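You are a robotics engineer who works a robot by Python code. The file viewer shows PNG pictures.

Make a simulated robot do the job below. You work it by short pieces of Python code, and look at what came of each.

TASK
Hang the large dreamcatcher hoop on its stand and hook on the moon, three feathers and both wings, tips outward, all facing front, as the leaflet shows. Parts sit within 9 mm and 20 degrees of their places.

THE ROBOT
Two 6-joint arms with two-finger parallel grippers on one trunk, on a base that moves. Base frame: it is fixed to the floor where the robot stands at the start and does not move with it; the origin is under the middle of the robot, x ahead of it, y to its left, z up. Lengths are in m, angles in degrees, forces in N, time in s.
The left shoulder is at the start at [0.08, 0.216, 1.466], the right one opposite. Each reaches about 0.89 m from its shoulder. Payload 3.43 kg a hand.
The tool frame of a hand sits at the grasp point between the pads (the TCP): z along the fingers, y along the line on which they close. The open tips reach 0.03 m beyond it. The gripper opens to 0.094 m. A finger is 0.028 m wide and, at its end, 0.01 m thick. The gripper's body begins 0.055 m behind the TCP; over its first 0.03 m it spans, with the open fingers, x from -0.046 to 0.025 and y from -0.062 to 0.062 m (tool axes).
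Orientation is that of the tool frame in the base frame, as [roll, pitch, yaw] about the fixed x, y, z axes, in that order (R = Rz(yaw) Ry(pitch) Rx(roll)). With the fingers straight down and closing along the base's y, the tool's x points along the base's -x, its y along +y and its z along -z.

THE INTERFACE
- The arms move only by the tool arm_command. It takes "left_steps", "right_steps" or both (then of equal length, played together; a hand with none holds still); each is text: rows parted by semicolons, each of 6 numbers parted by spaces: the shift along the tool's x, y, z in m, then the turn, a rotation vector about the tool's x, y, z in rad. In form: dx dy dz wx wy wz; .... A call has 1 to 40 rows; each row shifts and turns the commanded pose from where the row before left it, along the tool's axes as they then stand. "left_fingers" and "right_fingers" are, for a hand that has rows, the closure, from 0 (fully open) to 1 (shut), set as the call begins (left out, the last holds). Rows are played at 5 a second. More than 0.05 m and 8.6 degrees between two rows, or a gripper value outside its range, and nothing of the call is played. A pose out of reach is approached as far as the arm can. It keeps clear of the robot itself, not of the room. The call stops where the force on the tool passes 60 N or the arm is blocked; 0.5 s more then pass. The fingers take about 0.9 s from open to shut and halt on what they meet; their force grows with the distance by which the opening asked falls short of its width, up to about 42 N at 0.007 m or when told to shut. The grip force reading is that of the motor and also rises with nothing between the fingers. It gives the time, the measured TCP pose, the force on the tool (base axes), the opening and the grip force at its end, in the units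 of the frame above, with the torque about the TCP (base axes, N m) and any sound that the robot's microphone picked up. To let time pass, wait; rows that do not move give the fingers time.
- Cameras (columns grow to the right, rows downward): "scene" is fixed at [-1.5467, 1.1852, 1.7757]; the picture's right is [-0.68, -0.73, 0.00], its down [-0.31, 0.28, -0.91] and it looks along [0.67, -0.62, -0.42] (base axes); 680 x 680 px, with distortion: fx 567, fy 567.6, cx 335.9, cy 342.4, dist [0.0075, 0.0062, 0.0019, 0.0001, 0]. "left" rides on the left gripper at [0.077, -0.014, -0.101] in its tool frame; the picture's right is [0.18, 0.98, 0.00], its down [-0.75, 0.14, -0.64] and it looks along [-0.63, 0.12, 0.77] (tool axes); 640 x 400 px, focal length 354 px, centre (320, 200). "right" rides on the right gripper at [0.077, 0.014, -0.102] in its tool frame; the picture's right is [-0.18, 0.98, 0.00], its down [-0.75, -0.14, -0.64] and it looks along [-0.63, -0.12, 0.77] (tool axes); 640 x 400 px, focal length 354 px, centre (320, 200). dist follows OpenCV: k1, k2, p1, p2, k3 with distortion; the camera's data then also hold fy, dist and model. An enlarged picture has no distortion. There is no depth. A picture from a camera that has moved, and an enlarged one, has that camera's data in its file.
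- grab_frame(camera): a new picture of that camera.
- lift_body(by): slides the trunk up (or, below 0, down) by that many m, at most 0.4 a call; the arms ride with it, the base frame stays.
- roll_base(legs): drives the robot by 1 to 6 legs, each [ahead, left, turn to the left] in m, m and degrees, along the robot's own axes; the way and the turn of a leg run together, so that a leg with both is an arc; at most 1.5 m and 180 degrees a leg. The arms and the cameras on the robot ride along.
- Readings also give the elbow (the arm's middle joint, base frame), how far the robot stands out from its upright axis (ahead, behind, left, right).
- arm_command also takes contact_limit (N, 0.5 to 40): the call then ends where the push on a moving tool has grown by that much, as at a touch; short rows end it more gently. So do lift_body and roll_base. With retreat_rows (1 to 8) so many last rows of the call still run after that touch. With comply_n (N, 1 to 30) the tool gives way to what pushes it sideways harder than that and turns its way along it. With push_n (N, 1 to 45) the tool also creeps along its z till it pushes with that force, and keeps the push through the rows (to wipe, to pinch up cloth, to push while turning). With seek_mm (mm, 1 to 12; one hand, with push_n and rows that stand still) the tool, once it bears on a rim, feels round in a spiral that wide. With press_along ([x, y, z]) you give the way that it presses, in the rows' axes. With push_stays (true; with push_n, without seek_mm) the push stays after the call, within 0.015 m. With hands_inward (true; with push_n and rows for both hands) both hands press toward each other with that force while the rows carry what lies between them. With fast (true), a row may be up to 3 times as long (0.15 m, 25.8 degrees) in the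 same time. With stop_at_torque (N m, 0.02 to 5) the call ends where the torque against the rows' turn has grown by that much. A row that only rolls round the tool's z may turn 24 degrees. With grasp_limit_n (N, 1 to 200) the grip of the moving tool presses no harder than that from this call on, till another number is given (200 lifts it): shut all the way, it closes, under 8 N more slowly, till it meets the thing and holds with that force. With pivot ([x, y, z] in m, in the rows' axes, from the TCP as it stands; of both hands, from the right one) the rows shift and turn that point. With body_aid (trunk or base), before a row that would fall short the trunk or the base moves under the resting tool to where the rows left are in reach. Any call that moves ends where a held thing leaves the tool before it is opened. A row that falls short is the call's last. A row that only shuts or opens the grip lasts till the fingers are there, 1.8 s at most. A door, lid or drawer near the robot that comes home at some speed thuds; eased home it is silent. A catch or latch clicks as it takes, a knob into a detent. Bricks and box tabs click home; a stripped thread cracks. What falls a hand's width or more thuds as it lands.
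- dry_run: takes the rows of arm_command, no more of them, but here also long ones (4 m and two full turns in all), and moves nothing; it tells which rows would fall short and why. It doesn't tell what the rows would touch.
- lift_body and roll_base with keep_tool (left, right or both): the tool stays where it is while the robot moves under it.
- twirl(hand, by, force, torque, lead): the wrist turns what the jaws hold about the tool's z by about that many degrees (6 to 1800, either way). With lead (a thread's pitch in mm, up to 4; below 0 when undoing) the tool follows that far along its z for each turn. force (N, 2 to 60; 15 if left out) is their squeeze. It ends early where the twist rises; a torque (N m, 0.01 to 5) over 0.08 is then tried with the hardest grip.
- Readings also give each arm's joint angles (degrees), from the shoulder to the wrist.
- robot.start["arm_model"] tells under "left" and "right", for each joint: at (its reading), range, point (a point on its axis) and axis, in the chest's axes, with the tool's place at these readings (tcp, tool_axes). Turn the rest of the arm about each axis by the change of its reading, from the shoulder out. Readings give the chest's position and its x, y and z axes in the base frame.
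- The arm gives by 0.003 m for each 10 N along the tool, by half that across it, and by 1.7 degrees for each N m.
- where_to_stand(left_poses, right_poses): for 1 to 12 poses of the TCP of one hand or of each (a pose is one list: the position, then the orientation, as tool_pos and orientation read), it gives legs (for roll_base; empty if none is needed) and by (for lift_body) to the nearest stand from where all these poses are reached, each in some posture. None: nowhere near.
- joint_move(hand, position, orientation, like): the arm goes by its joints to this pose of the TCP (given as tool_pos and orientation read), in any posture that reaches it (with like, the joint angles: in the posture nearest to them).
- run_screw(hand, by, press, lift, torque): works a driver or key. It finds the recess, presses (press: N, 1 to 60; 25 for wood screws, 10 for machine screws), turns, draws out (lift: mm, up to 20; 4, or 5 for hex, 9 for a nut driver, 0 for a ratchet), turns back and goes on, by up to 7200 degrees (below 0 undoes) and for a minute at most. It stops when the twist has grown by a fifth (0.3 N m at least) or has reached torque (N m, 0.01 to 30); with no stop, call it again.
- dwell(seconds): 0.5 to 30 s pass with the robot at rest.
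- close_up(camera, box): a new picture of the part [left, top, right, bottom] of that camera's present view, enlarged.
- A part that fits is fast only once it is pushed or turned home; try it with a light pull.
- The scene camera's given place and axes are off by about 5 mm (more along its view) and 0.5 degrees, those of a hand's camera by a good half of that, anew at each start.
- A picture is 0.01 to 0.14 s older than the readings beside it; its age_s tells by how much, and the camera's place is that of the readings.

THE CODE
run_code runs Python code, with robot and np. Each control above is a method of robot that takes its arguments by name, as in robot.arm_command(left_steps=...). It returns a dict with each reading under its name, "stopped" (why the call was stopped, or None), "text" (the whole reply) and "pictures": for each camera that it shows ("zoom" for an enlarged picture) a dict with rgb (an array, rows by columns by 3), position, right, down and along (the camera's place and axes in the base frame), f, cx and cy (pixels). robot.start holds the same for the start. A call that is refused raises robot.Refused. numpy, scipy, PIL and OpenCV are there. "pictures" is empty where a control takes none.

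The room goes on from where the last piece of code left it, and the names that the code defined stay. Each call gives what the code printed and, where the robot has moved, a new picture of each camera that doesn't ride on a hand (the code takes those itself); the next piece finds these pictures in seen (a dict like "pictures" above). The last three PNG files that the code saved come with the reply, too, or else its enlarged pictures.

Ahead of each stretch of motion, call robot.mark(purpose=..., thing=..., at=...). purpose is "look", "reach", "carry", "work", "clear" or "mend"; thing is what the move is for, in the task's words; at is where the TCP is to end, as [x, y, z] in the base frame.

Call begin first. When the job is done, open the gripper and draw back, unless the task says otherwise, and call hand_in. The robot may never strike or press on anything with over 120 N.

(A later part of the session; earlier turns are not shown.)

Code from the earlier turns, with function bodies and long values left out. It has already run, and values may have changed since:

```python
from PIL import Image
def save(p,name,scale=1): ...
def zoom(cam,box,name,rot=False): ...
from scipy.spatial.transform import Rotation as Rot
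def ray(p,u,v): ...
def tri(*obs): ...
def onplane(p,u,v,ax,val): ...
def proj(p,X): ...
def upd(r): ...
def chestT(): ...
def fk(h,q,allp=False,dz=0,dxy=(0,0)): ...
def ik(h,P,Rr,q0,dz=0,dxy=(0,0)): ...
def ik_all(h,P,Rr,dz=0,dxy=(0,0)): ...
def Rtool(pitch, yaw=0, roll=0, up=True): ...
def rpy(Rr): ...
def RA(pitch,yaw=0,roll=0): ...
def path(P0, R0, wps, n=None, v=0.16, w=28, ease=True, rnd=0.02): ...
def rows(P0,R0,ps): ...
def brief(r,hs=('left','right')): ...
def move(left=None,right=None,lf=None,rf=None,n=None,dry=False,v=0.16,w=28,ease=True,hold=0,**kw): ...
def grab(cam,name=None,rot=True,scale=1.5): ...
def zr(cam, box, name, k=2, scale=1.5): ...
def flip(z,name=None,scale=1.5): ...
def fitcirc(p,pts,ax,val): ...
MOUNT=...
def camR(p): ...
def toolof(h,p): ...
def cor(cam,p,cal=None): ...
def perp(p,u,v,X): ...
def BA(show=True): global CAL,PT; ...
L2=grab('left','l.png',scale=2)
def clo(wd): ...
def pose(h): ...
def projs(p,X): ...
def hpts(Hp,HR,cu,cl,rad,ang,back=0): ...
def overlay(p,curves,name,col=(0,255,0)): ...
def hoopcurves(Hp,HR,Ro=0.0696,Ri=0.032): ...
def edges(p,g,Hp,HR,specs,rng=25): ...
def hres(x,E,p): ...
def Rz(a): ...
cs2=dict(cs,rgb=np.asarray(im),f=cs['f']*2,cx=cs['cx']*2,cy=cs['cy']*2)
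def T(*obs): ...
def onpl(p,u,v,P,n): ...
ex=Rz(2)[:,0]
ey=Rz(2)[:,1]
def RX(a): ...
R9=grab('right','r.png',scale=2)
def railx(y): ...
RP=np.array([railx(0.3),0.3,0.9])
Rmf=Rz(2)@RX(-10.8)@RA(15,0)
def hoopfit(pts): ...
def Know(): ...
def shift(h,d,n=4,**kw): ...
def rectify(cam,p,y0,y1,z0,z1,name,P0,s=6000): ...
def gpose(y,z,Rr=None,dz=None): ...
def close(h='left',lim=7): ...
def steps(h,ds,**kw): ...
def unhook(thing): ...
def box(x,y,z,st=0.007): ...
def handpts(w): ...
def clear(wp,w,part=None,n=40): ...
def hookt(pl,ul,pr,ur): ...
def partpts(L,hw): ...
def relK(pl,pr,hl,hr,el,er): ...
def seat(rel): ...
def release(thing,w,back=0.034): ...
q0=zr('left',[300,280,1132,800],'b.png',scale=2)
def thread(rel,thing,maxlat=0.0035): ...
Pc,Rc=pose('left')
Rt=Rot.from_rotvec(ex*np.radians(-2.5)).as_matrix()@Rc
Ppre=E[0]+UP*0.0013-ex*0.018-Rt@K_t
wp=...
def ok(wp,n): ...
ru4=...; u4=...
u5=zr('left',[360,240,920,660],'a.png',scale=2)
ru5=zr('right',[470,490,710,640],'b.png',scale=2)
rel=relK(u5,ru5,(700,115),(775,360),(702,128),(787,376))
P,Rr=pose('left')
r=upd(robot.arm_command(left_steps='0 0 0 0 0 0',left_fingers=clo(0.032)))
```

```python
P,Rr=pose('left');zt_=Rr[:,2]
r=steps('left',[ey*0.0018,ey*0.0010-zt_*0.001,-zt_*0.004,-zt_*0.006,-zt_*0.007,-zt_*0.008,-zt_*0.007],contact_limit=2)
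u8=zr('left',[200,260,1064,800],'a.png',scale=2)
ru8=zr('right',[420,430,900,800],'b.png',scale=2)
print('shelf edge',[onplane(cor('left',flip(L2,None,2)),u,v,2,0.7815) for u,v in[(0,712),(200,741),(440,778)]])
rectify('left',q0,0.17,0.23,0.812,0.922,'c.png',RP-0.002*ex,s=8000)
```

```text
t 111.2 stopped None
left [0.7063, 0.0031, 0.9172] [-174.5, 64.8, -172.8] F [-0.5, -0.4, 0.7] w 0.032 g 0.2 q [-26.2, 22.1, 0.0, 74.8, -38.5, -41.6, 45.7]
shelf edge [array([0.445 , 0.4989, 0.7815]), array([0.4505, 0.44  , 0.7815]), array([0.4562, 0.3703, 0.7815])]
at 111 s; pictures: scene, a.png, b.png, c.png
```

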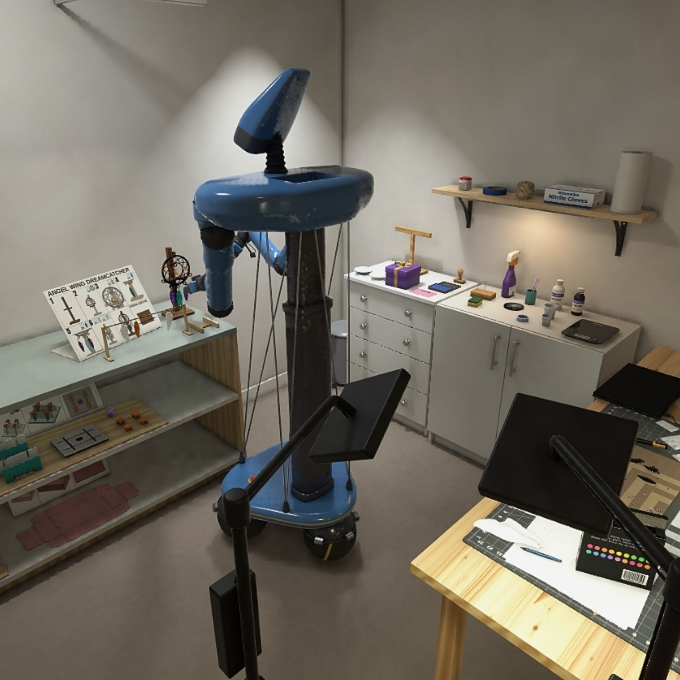

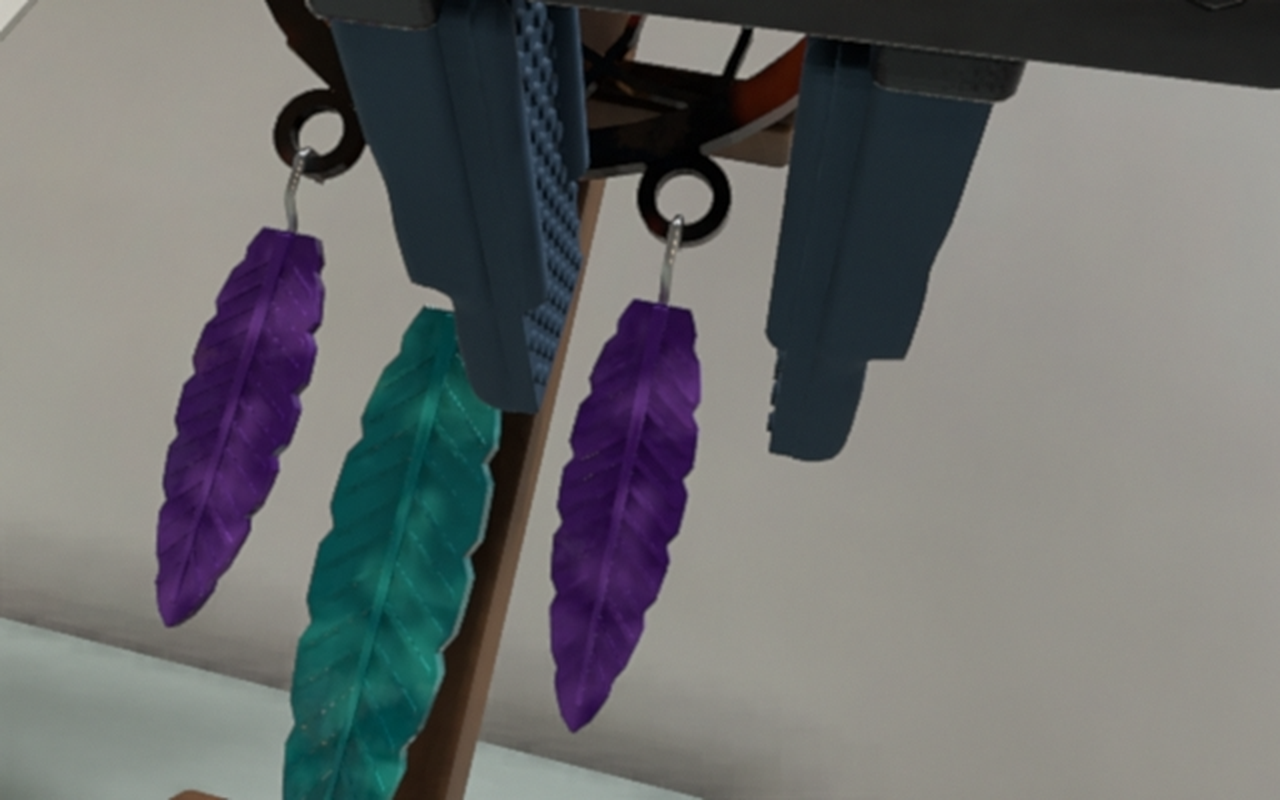

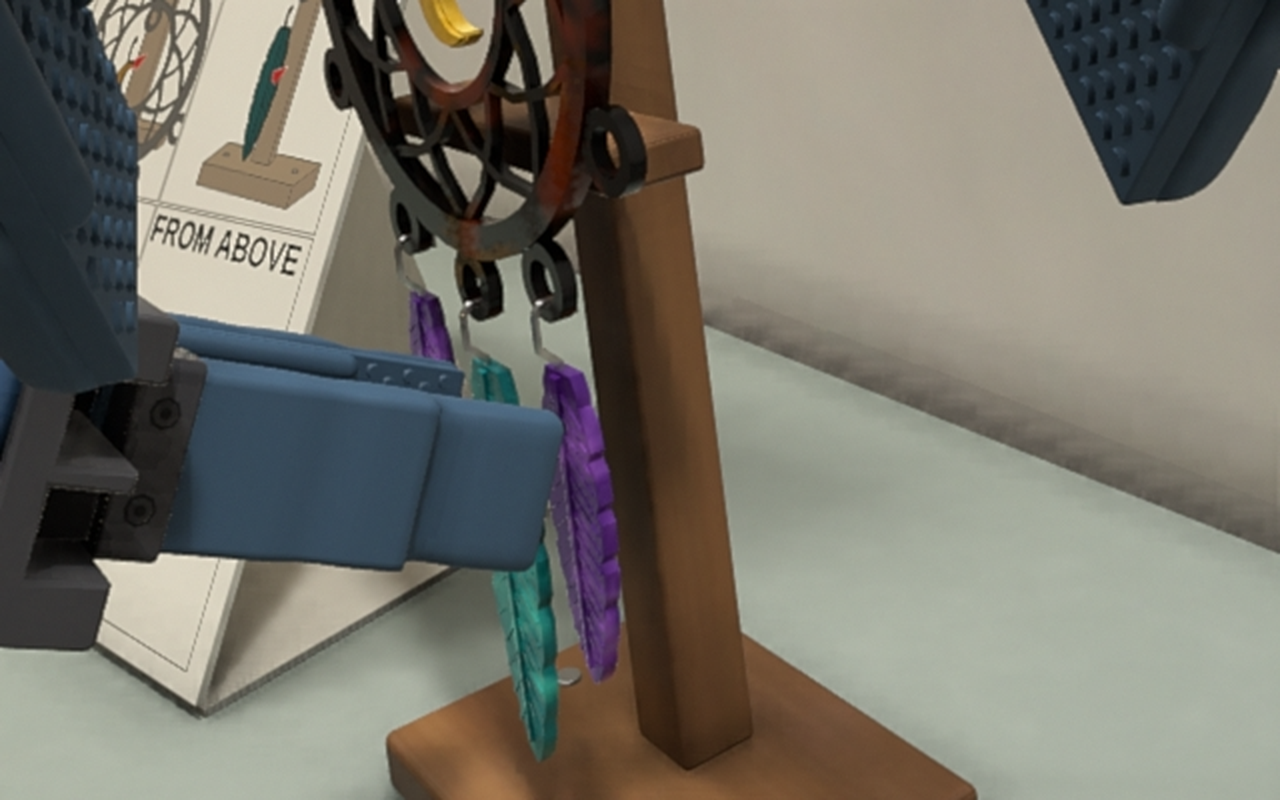

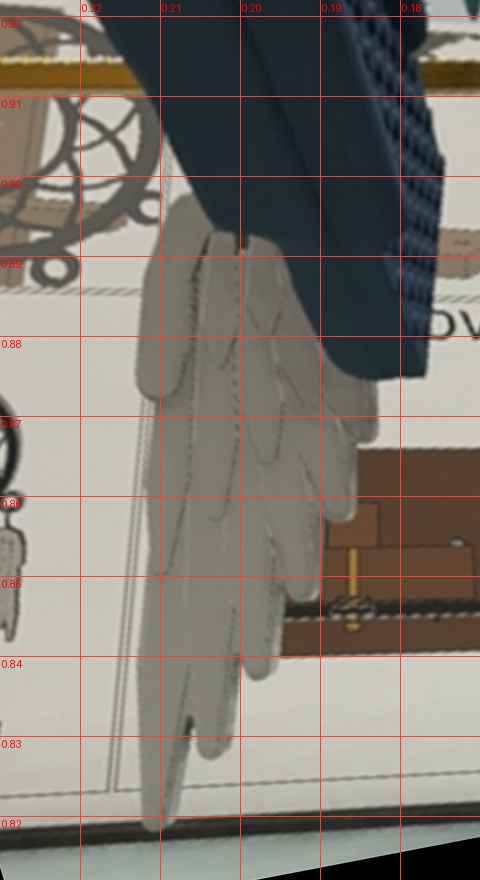

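```python
def Rroll(a,pitch=30): return Rot.from_rotvec(ex*np.radians(a)).as_matrix()@RA(pitch,2.2)
Rw=Rroll(4.5)
Gw=gpose(0.2008+0.0033,0.837,Rw,0.0185);pre=Gw-Rw[:,2]*0.034;print(Gw,pre)
wp=[([0.61,0.012,0.93],RA(27,2)),([0.518,0.05,0.925],RA(30,2.2)),([0.488,0.14,0.89],Rw),(pre,Rw)]
clear(wp,0.034)
if ok(wp,20):
    robot.mark(purpose="reach",thing="left wing",at=pre.tolist())
    r=move(left=wp,n=20,lf=clo(0.035))
    v0=zr('left',[360,240,1000,700],'b.png',scale=2)
    rectify('left',v0,0.16,0.24,0.812,0.922,'a.png',RP-0.002*ex,s=8000)
    print(pose('left')[0],rpy(pose('left')[1]@RA(30,0).T))
```

```text
[0.5384 0.2028 0.8462] [0.509  0.2003 0.8632]
('fing', 'hoop') (np.float64(0.0095), [0.705, 0.002, 0.919])
('fing', 'rail') (np.float64(0.0), [0.506, 0.195, 0.866])
every row is in reach
t 115.6 stopped None
left [0.5104, 0.2023, 0.8607] [171.1, 59.9, 174.7] F [0.3, -0.3, -0.3] w 0.035 g 0.1 q [-6.8, -16.2, 0.0, 111.8, -16.9, -37.1, 14.3]
[0.5093 0.2005 0.8602] [ 4.4713 -0.1454  2.3933]
at 116 s; pictures: scene, b.png, a.png
```

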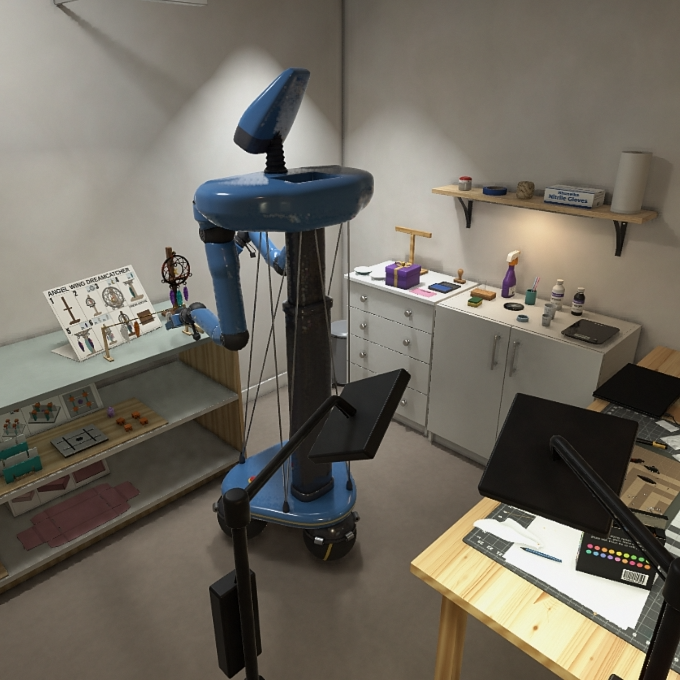

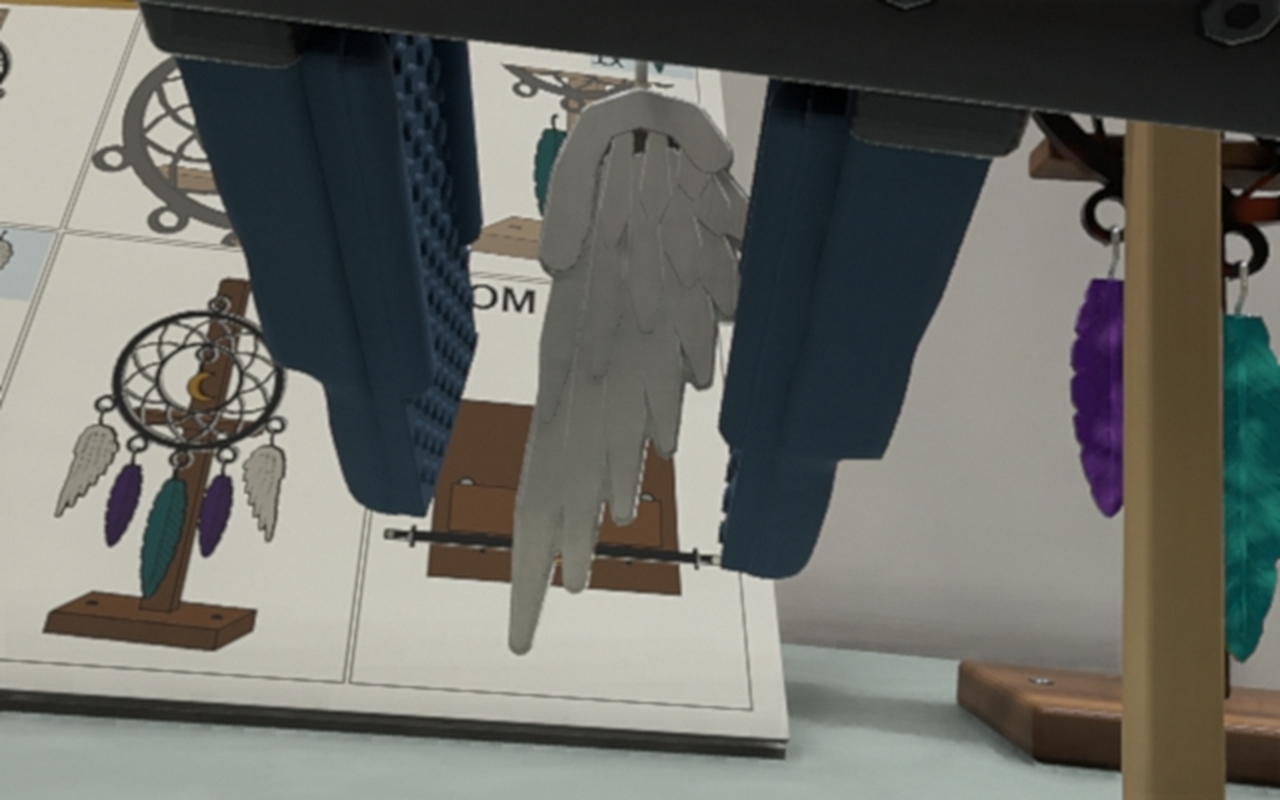

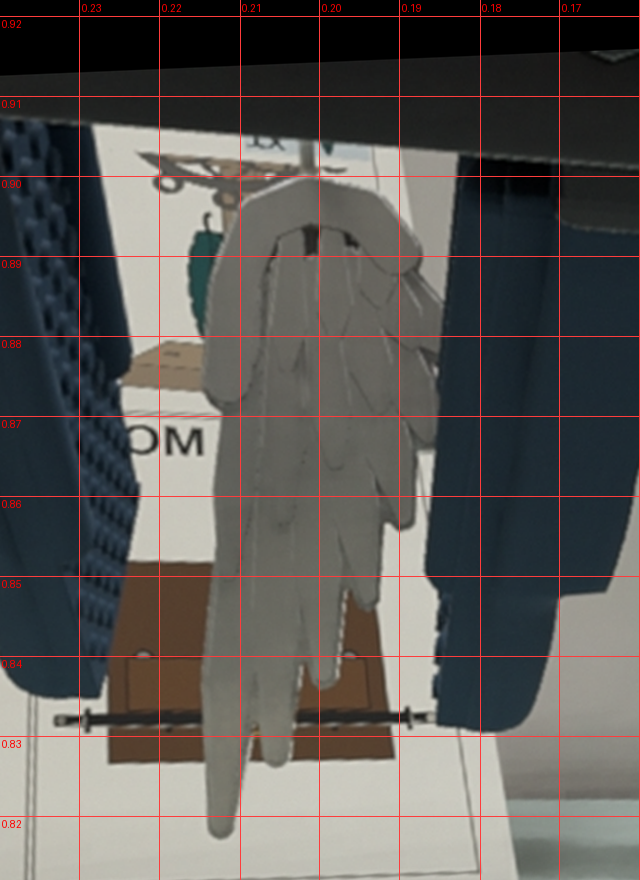

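```python
P,Rr=pose('left')
Gw=gpose(0.2041,0.8366,Rr,0.0185);print(Gw-P)
robot.mark(purpose="reach",thing="left wing",at=Gw.tolist())
r=move(left=[(Gw,Rr)],n=7,v=0.05)
v1=zr('left',[360,240,1000,700],'b.png',scale=2)
rv1=zr('right',[20,600,340,800],'c.png',scale=2)
rectify('left',v1,0.16,0.24,0.812,0.892,'a.png',RP-0.002*ex,s=10000)
P,Rr=pose('left');print(P,'centre in plane',P+Rr[:,2]*(railx(0.204)-P[0])/Rr[0,2])
```

```text
[ 0.0291  0.0022 -0.0144]
t 117.3 stopped None
left [0.5382, 0.2028, 0.8457] [171.0, 59.8, 174.7] F [-0.8, -1.1, 0.2] w 0.035 g 0.1 q [-5.5, -11.7, 0.0, 105.5, -15.9, -34.9, 13.3]
[0.5383 0.2036 0.8457] centre in plane [0.5541 0.205  0.8366]
at 117 s; pictures: scene, b.png, c.png, a.png
```

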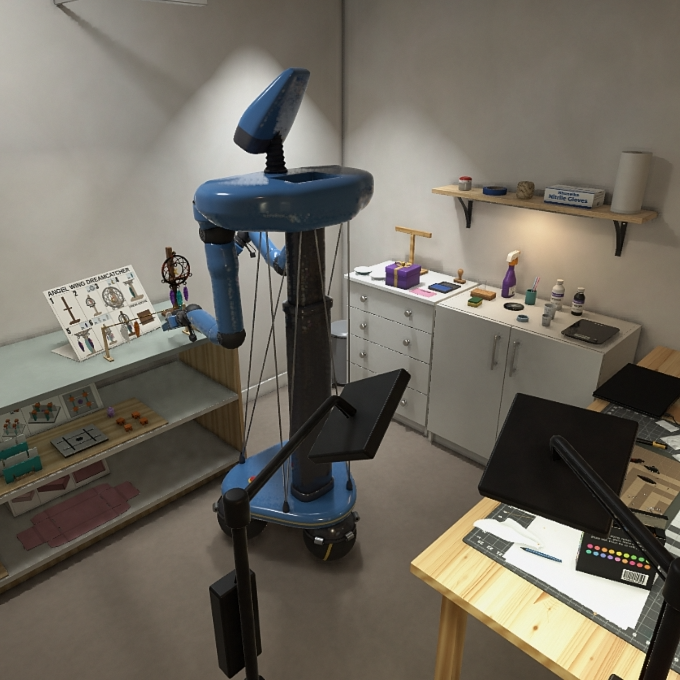

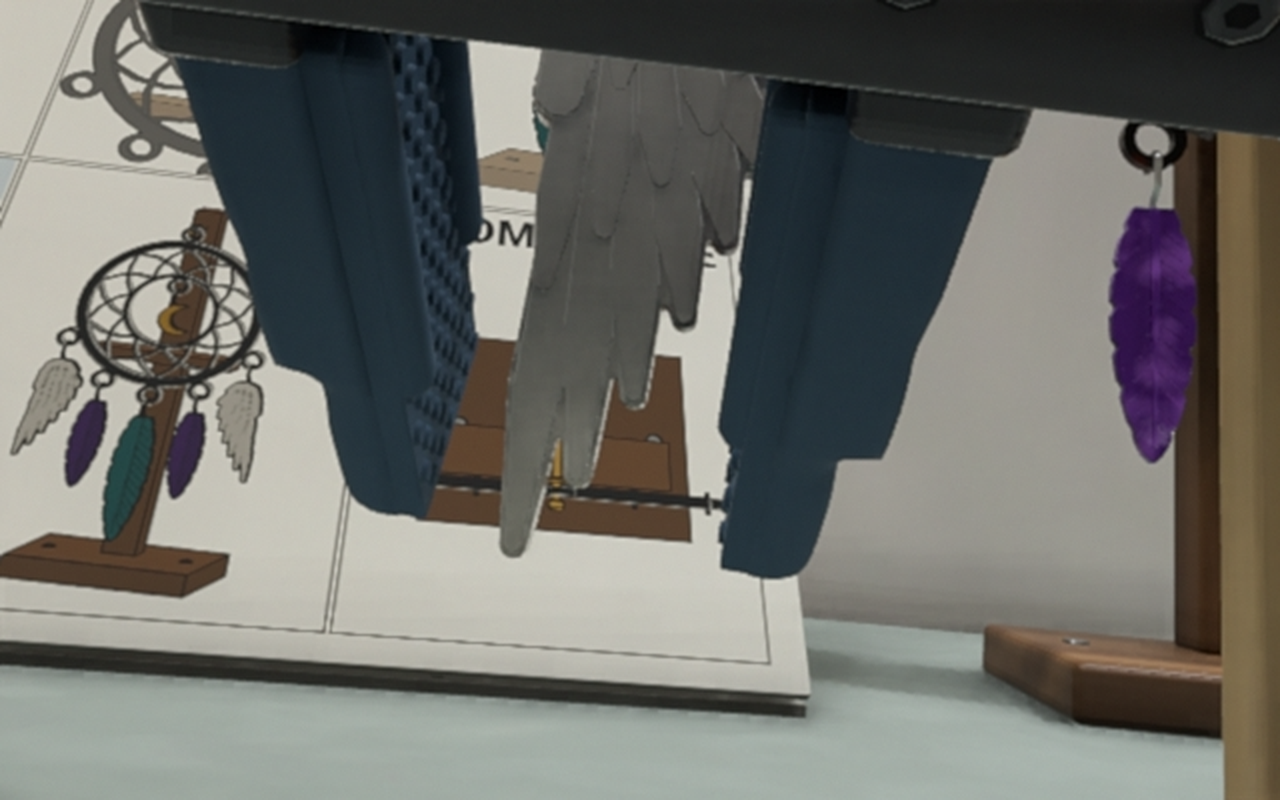

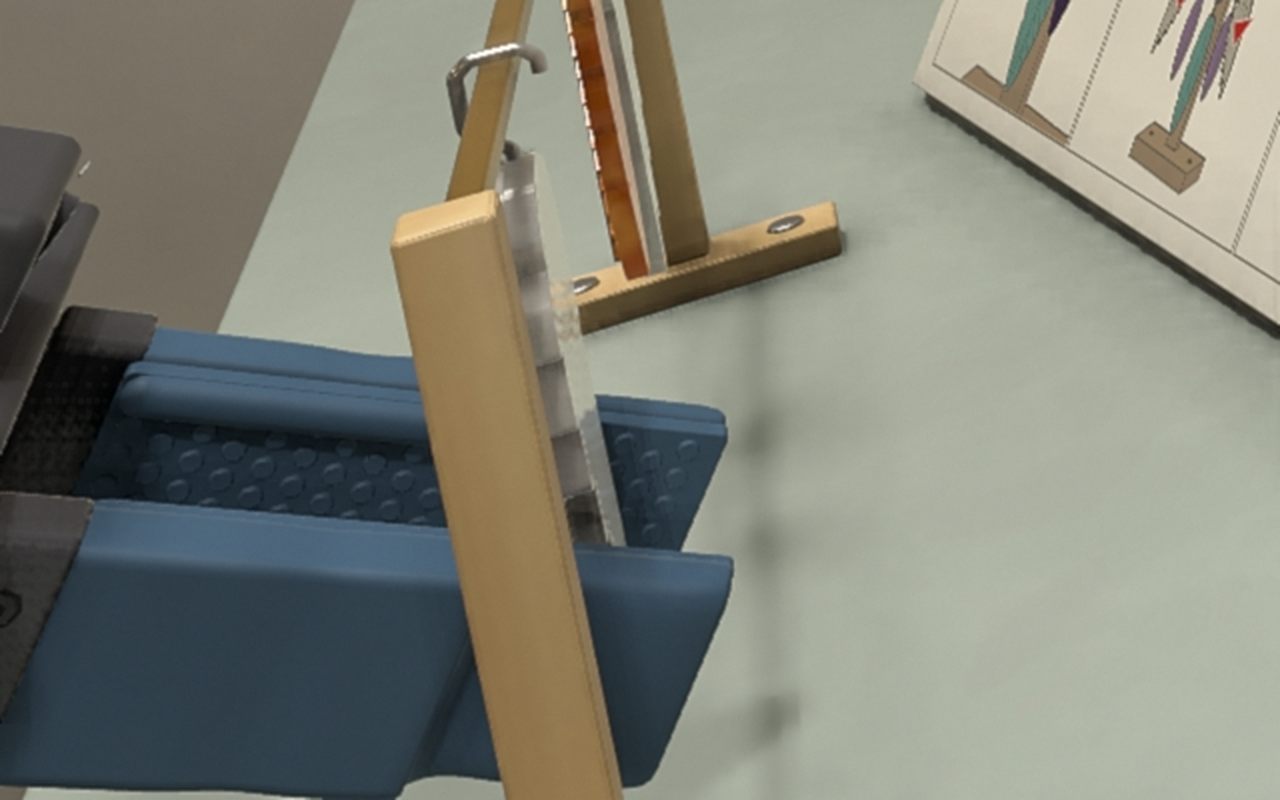

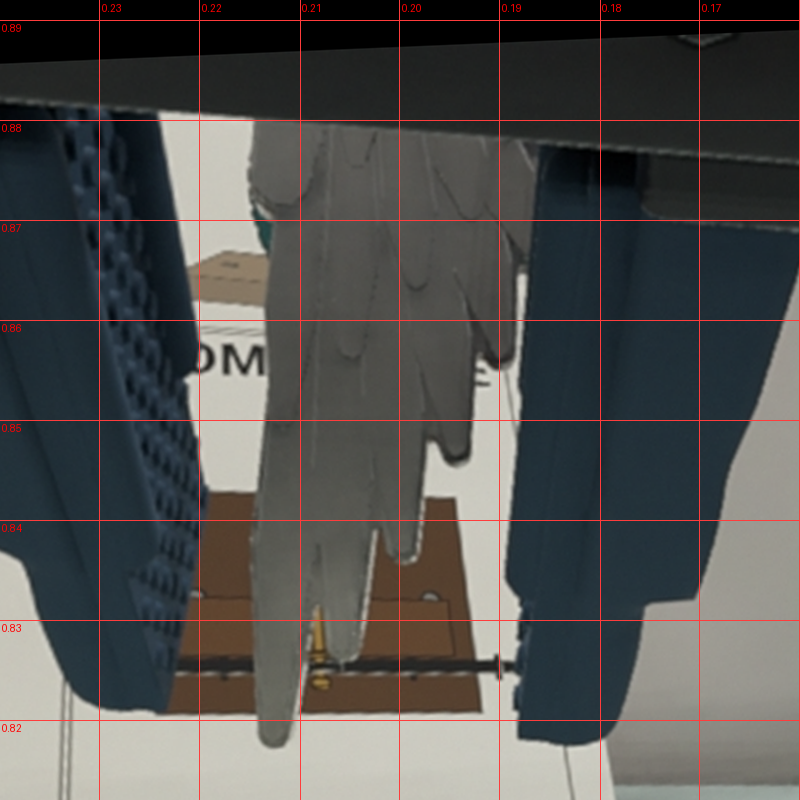

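```python
r=close()
v2=zr('left',[360,240,1000,700],'b.png',scale=2)
rv2=zr('right',[20,600,340,800],'c.png',scale=2)
rectify('left',v2,0.16,0.24,0.812,0.892,'a.png',RP-0.002*ex,s=10000)
```

```text
t 118.8 stopped None
left [0.5386, 0.2024, 0.8462] [171.1, 59.8, 174.7] F [0.0, -0.2, 0.5] w 0.0241 g 9.2 q [-5.6, -11.6, 0.0, 105.5, -16.0, -35.1, 13.3]
at 119 s; pictures: scene, b.png, c.png, a.png
```

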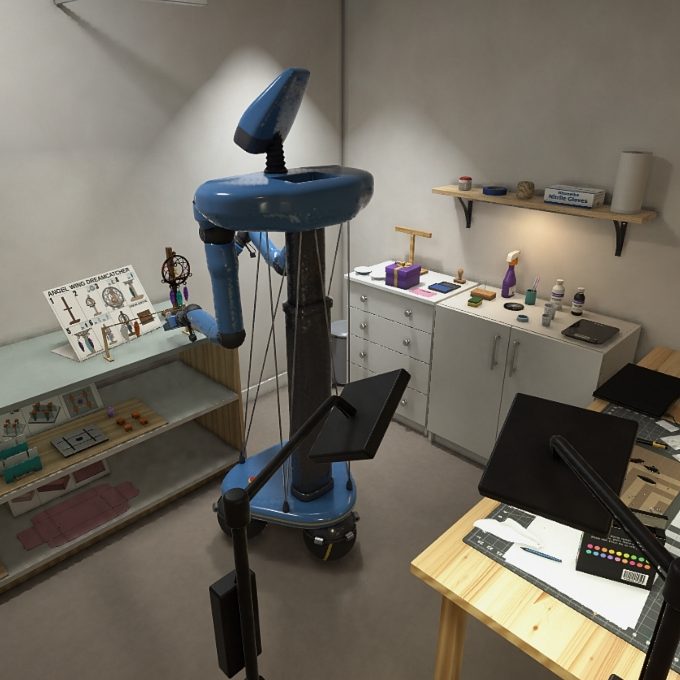

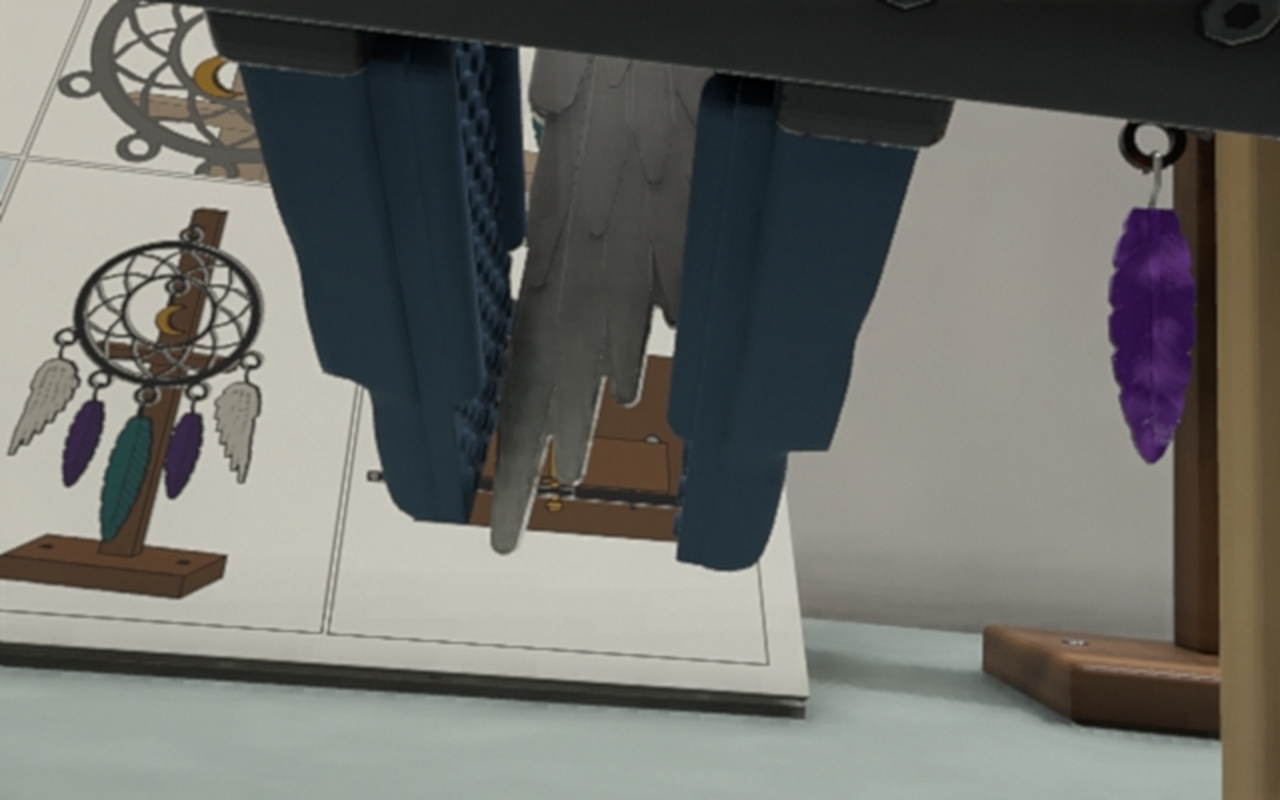

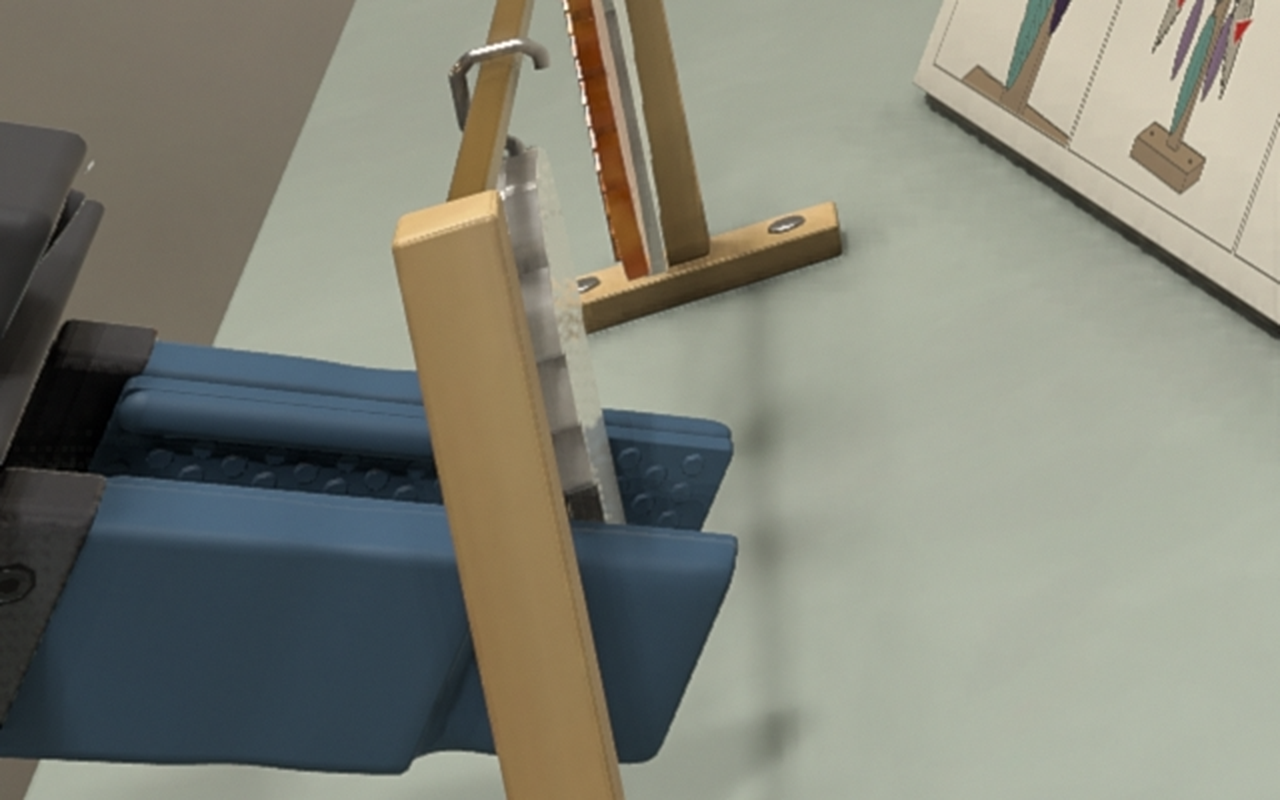

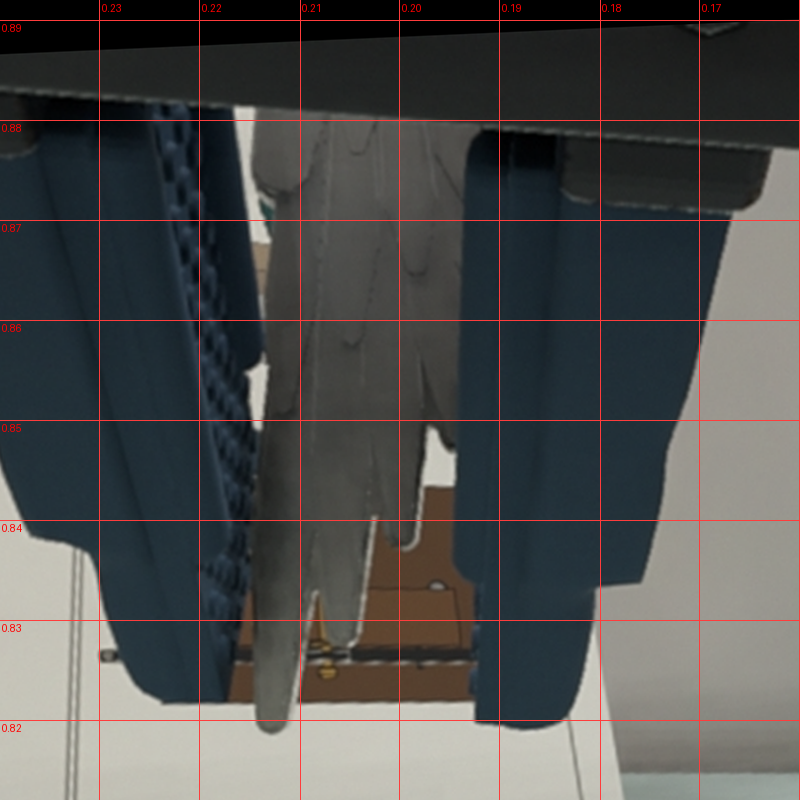

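```python
Pg,Rg=pose('left')
r=unhook("left wing")
v3=zr('left',[360,240,1000,700],'b.png',scale=2)
rv3=zr('right',[20,600,340,800],'c.png',scale=2)
sv3=zoom('scene',[135,300,185,350],'a.png')
```

```text
t 120.9 stopped None
left [0.5178, 0.202, 0.8532] [171.0, 59.8, 174.7] F [0.3, 0.3, -0.2] w 0.0241 g 9.8 q [-6.3, -14.8, 0.0, 109.4, -16.7, -36.1, 14.1]
[-0.0206 -0.0019  0.0062]
at 121 s; pictures: scene, b.png, c.png, a.png
```

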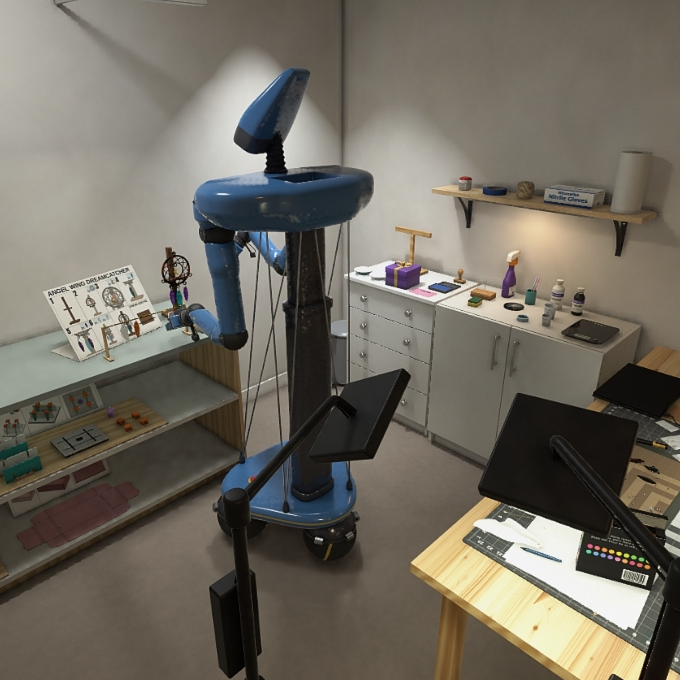

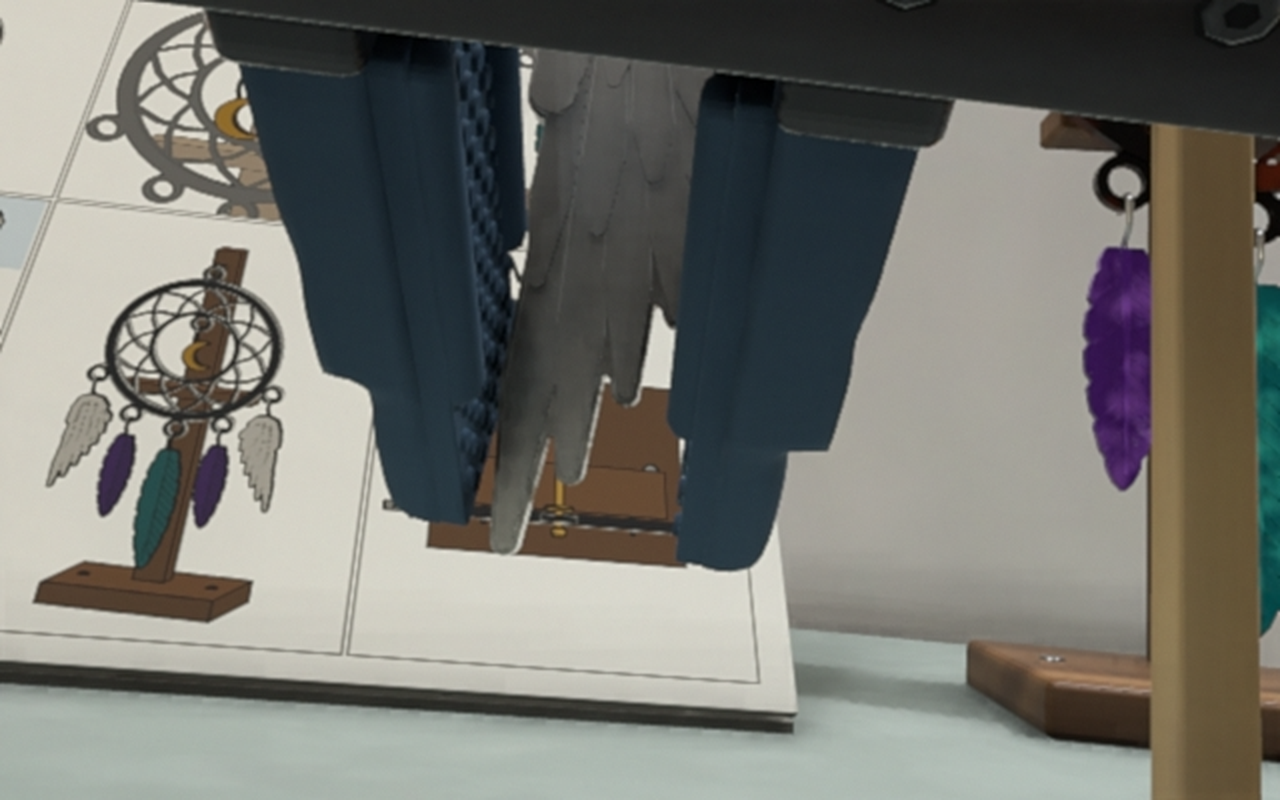

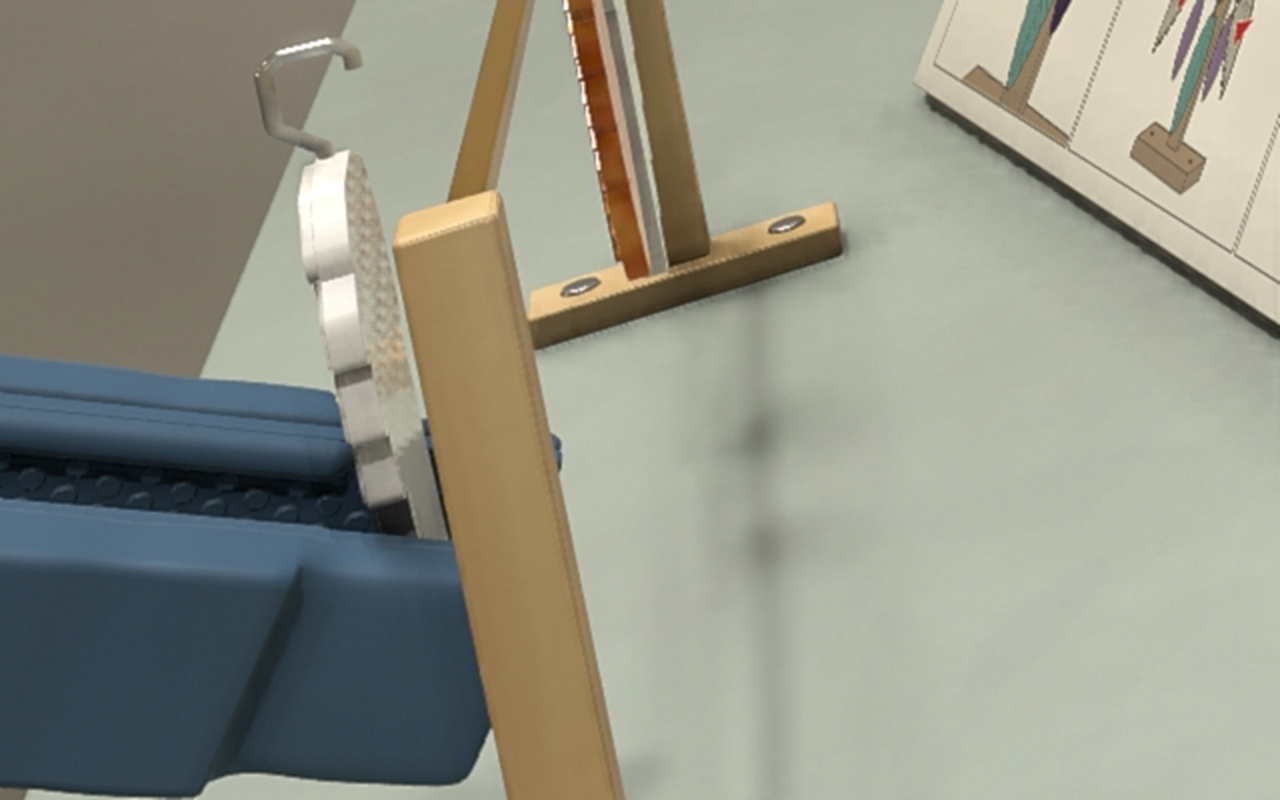

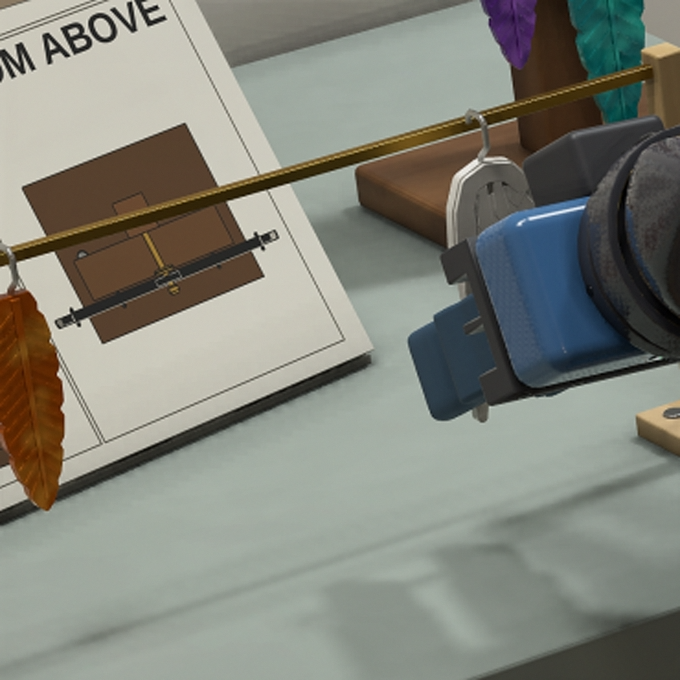

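```python
A=T(('scene',sv3,481,116),('right',rv3,277,57));Pc,Rc=pose('left');print(A)
Kgeo=toolof('left',v2);Kgeo=Kgeo[1].T@(np.array([railx(0.2015),0.2015,0.9170])-Kgeo[0])
print('K_t by cameras',Rc.T@(A[0]+ex*0.003-Pc),'by outline',Kgeo)
sc=zoom('scene',[168,308,218,358],None);cs=cor('scene',sc)
cs2=dict(cs,rgb=np.asarray(Image.fromarray(cs['rgb']).resize((1020,1020),Image.LANCZOS)),f=cs['f']*1.5,cx=cs['cx']*1.5,cy=cs['cy']*1.5)
t,Rm_=MOUNT['left'];cen=t-Rm_[:,2]*0.018
def boxcurves(c0,Rb,h):
    out=[]
    for ax in range(3):
        for s1 in(-1,1):
            for s2 in(-1,1):
                e=np.zeros((2,3));e[:,ax]=[-1,1];o=[i for i in range(3) if i!=ax];e[:,o[0]]=s1;e[:,o[1]]=s2
                out.append(c0+(e*h)@Rb.T)
    return out
overlay(cs2,boxcurves(Pc+Rc@cen,Rc@Rm_,np.array([.016,.016,.016])),'a.png')
sL=zoom('scene',[158,255,208,305],'b.png')
rL=zr('right',[440,420,680,570],'c.png',scale=2)
```

```text
(array([0.5315, 0.1999, 0.9244]), [0.0009, 0.0009])
K_t by cameras [-0.0699  0.0039 -0.0212] by outline [-0.0685  0.0034 -0.0216]
Traceback (most recent call last):
  File "code80", line 5, in <module>
    sc=zoom('scene',[168,308,218,358],None);cs=cor('scene',sc)
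  File "code2", line 7, in zoom
    im.save(name)
    ~~~~~~~^^^^^^
ValueError: unknown file extension:
at 121 s; pictures: 441_zoom.png
```

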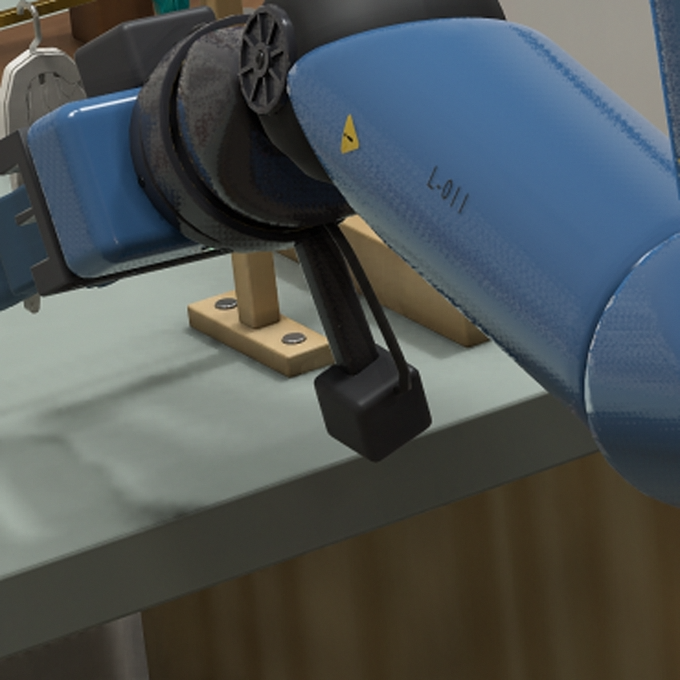

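```python
sc=zoom('scene',[168,308,218,358],'a.png');cs=cor('scene',sc)
o1,d1=ray(cs,373,405);o2,d2=ray(cor('right',flip(R9,None,2)),128,640)
Pa,Ra=np.array([0.7055,0.040,1.0076]),Rmf
Am=np.zeros((3,3));bm=np.zeros(3)
for o,d,P_,R_ in((o1,d1,Pc,Rc),(o2,d2,Pa,Ra)):
    o=R_.T@(o-P_);d=R_.T@d;M=np.eye(3)-np.outer(d,d);Am+=M;bm+=M@o
cen=np.linalg.solve(Am,bm);print('housing centre',cen,MOUNT['left'][0])
cs2=dict(cs,rgb=np.asarray(Image.fromarray(cs['rgb']).resize((1020,1020),Image.LANCZOS)),f=cs['f']*1.5,cx=cs['cx']*1.5,cy=cs['cy']*1.5)
def boxcurves(c0,Rb,h):
    out=[]
    for ax in range(3):
        for s1 in(-1,1):
            for s2 in(-1,1):
                e=np.zeros((2,3));e[:,ax]=[-1,1];o=[i for i in range(3) if i!=ax];e[:,o[0]]=s1;e[:,o[1]]=s2
                out.append(c0+(e*h)@Rb.T)
    return out
overlay(cs2,boxcurves(Pc+Rc@cen,Rc@MOUNT['left'][1],np.array([.015,.015,.015])),'a.png')
sL=zoom('scene',[158,255,208,305],'b.png')
rL=zr('right',[440,420,680,570],'c.png',scale=2)
```

```text
housing centre [ 0.0848 -0.015  -0.1129] [ 0.0774 -0.0141 -0.1018]
at 121 s; pictures: a.png, b.png, c.png
```

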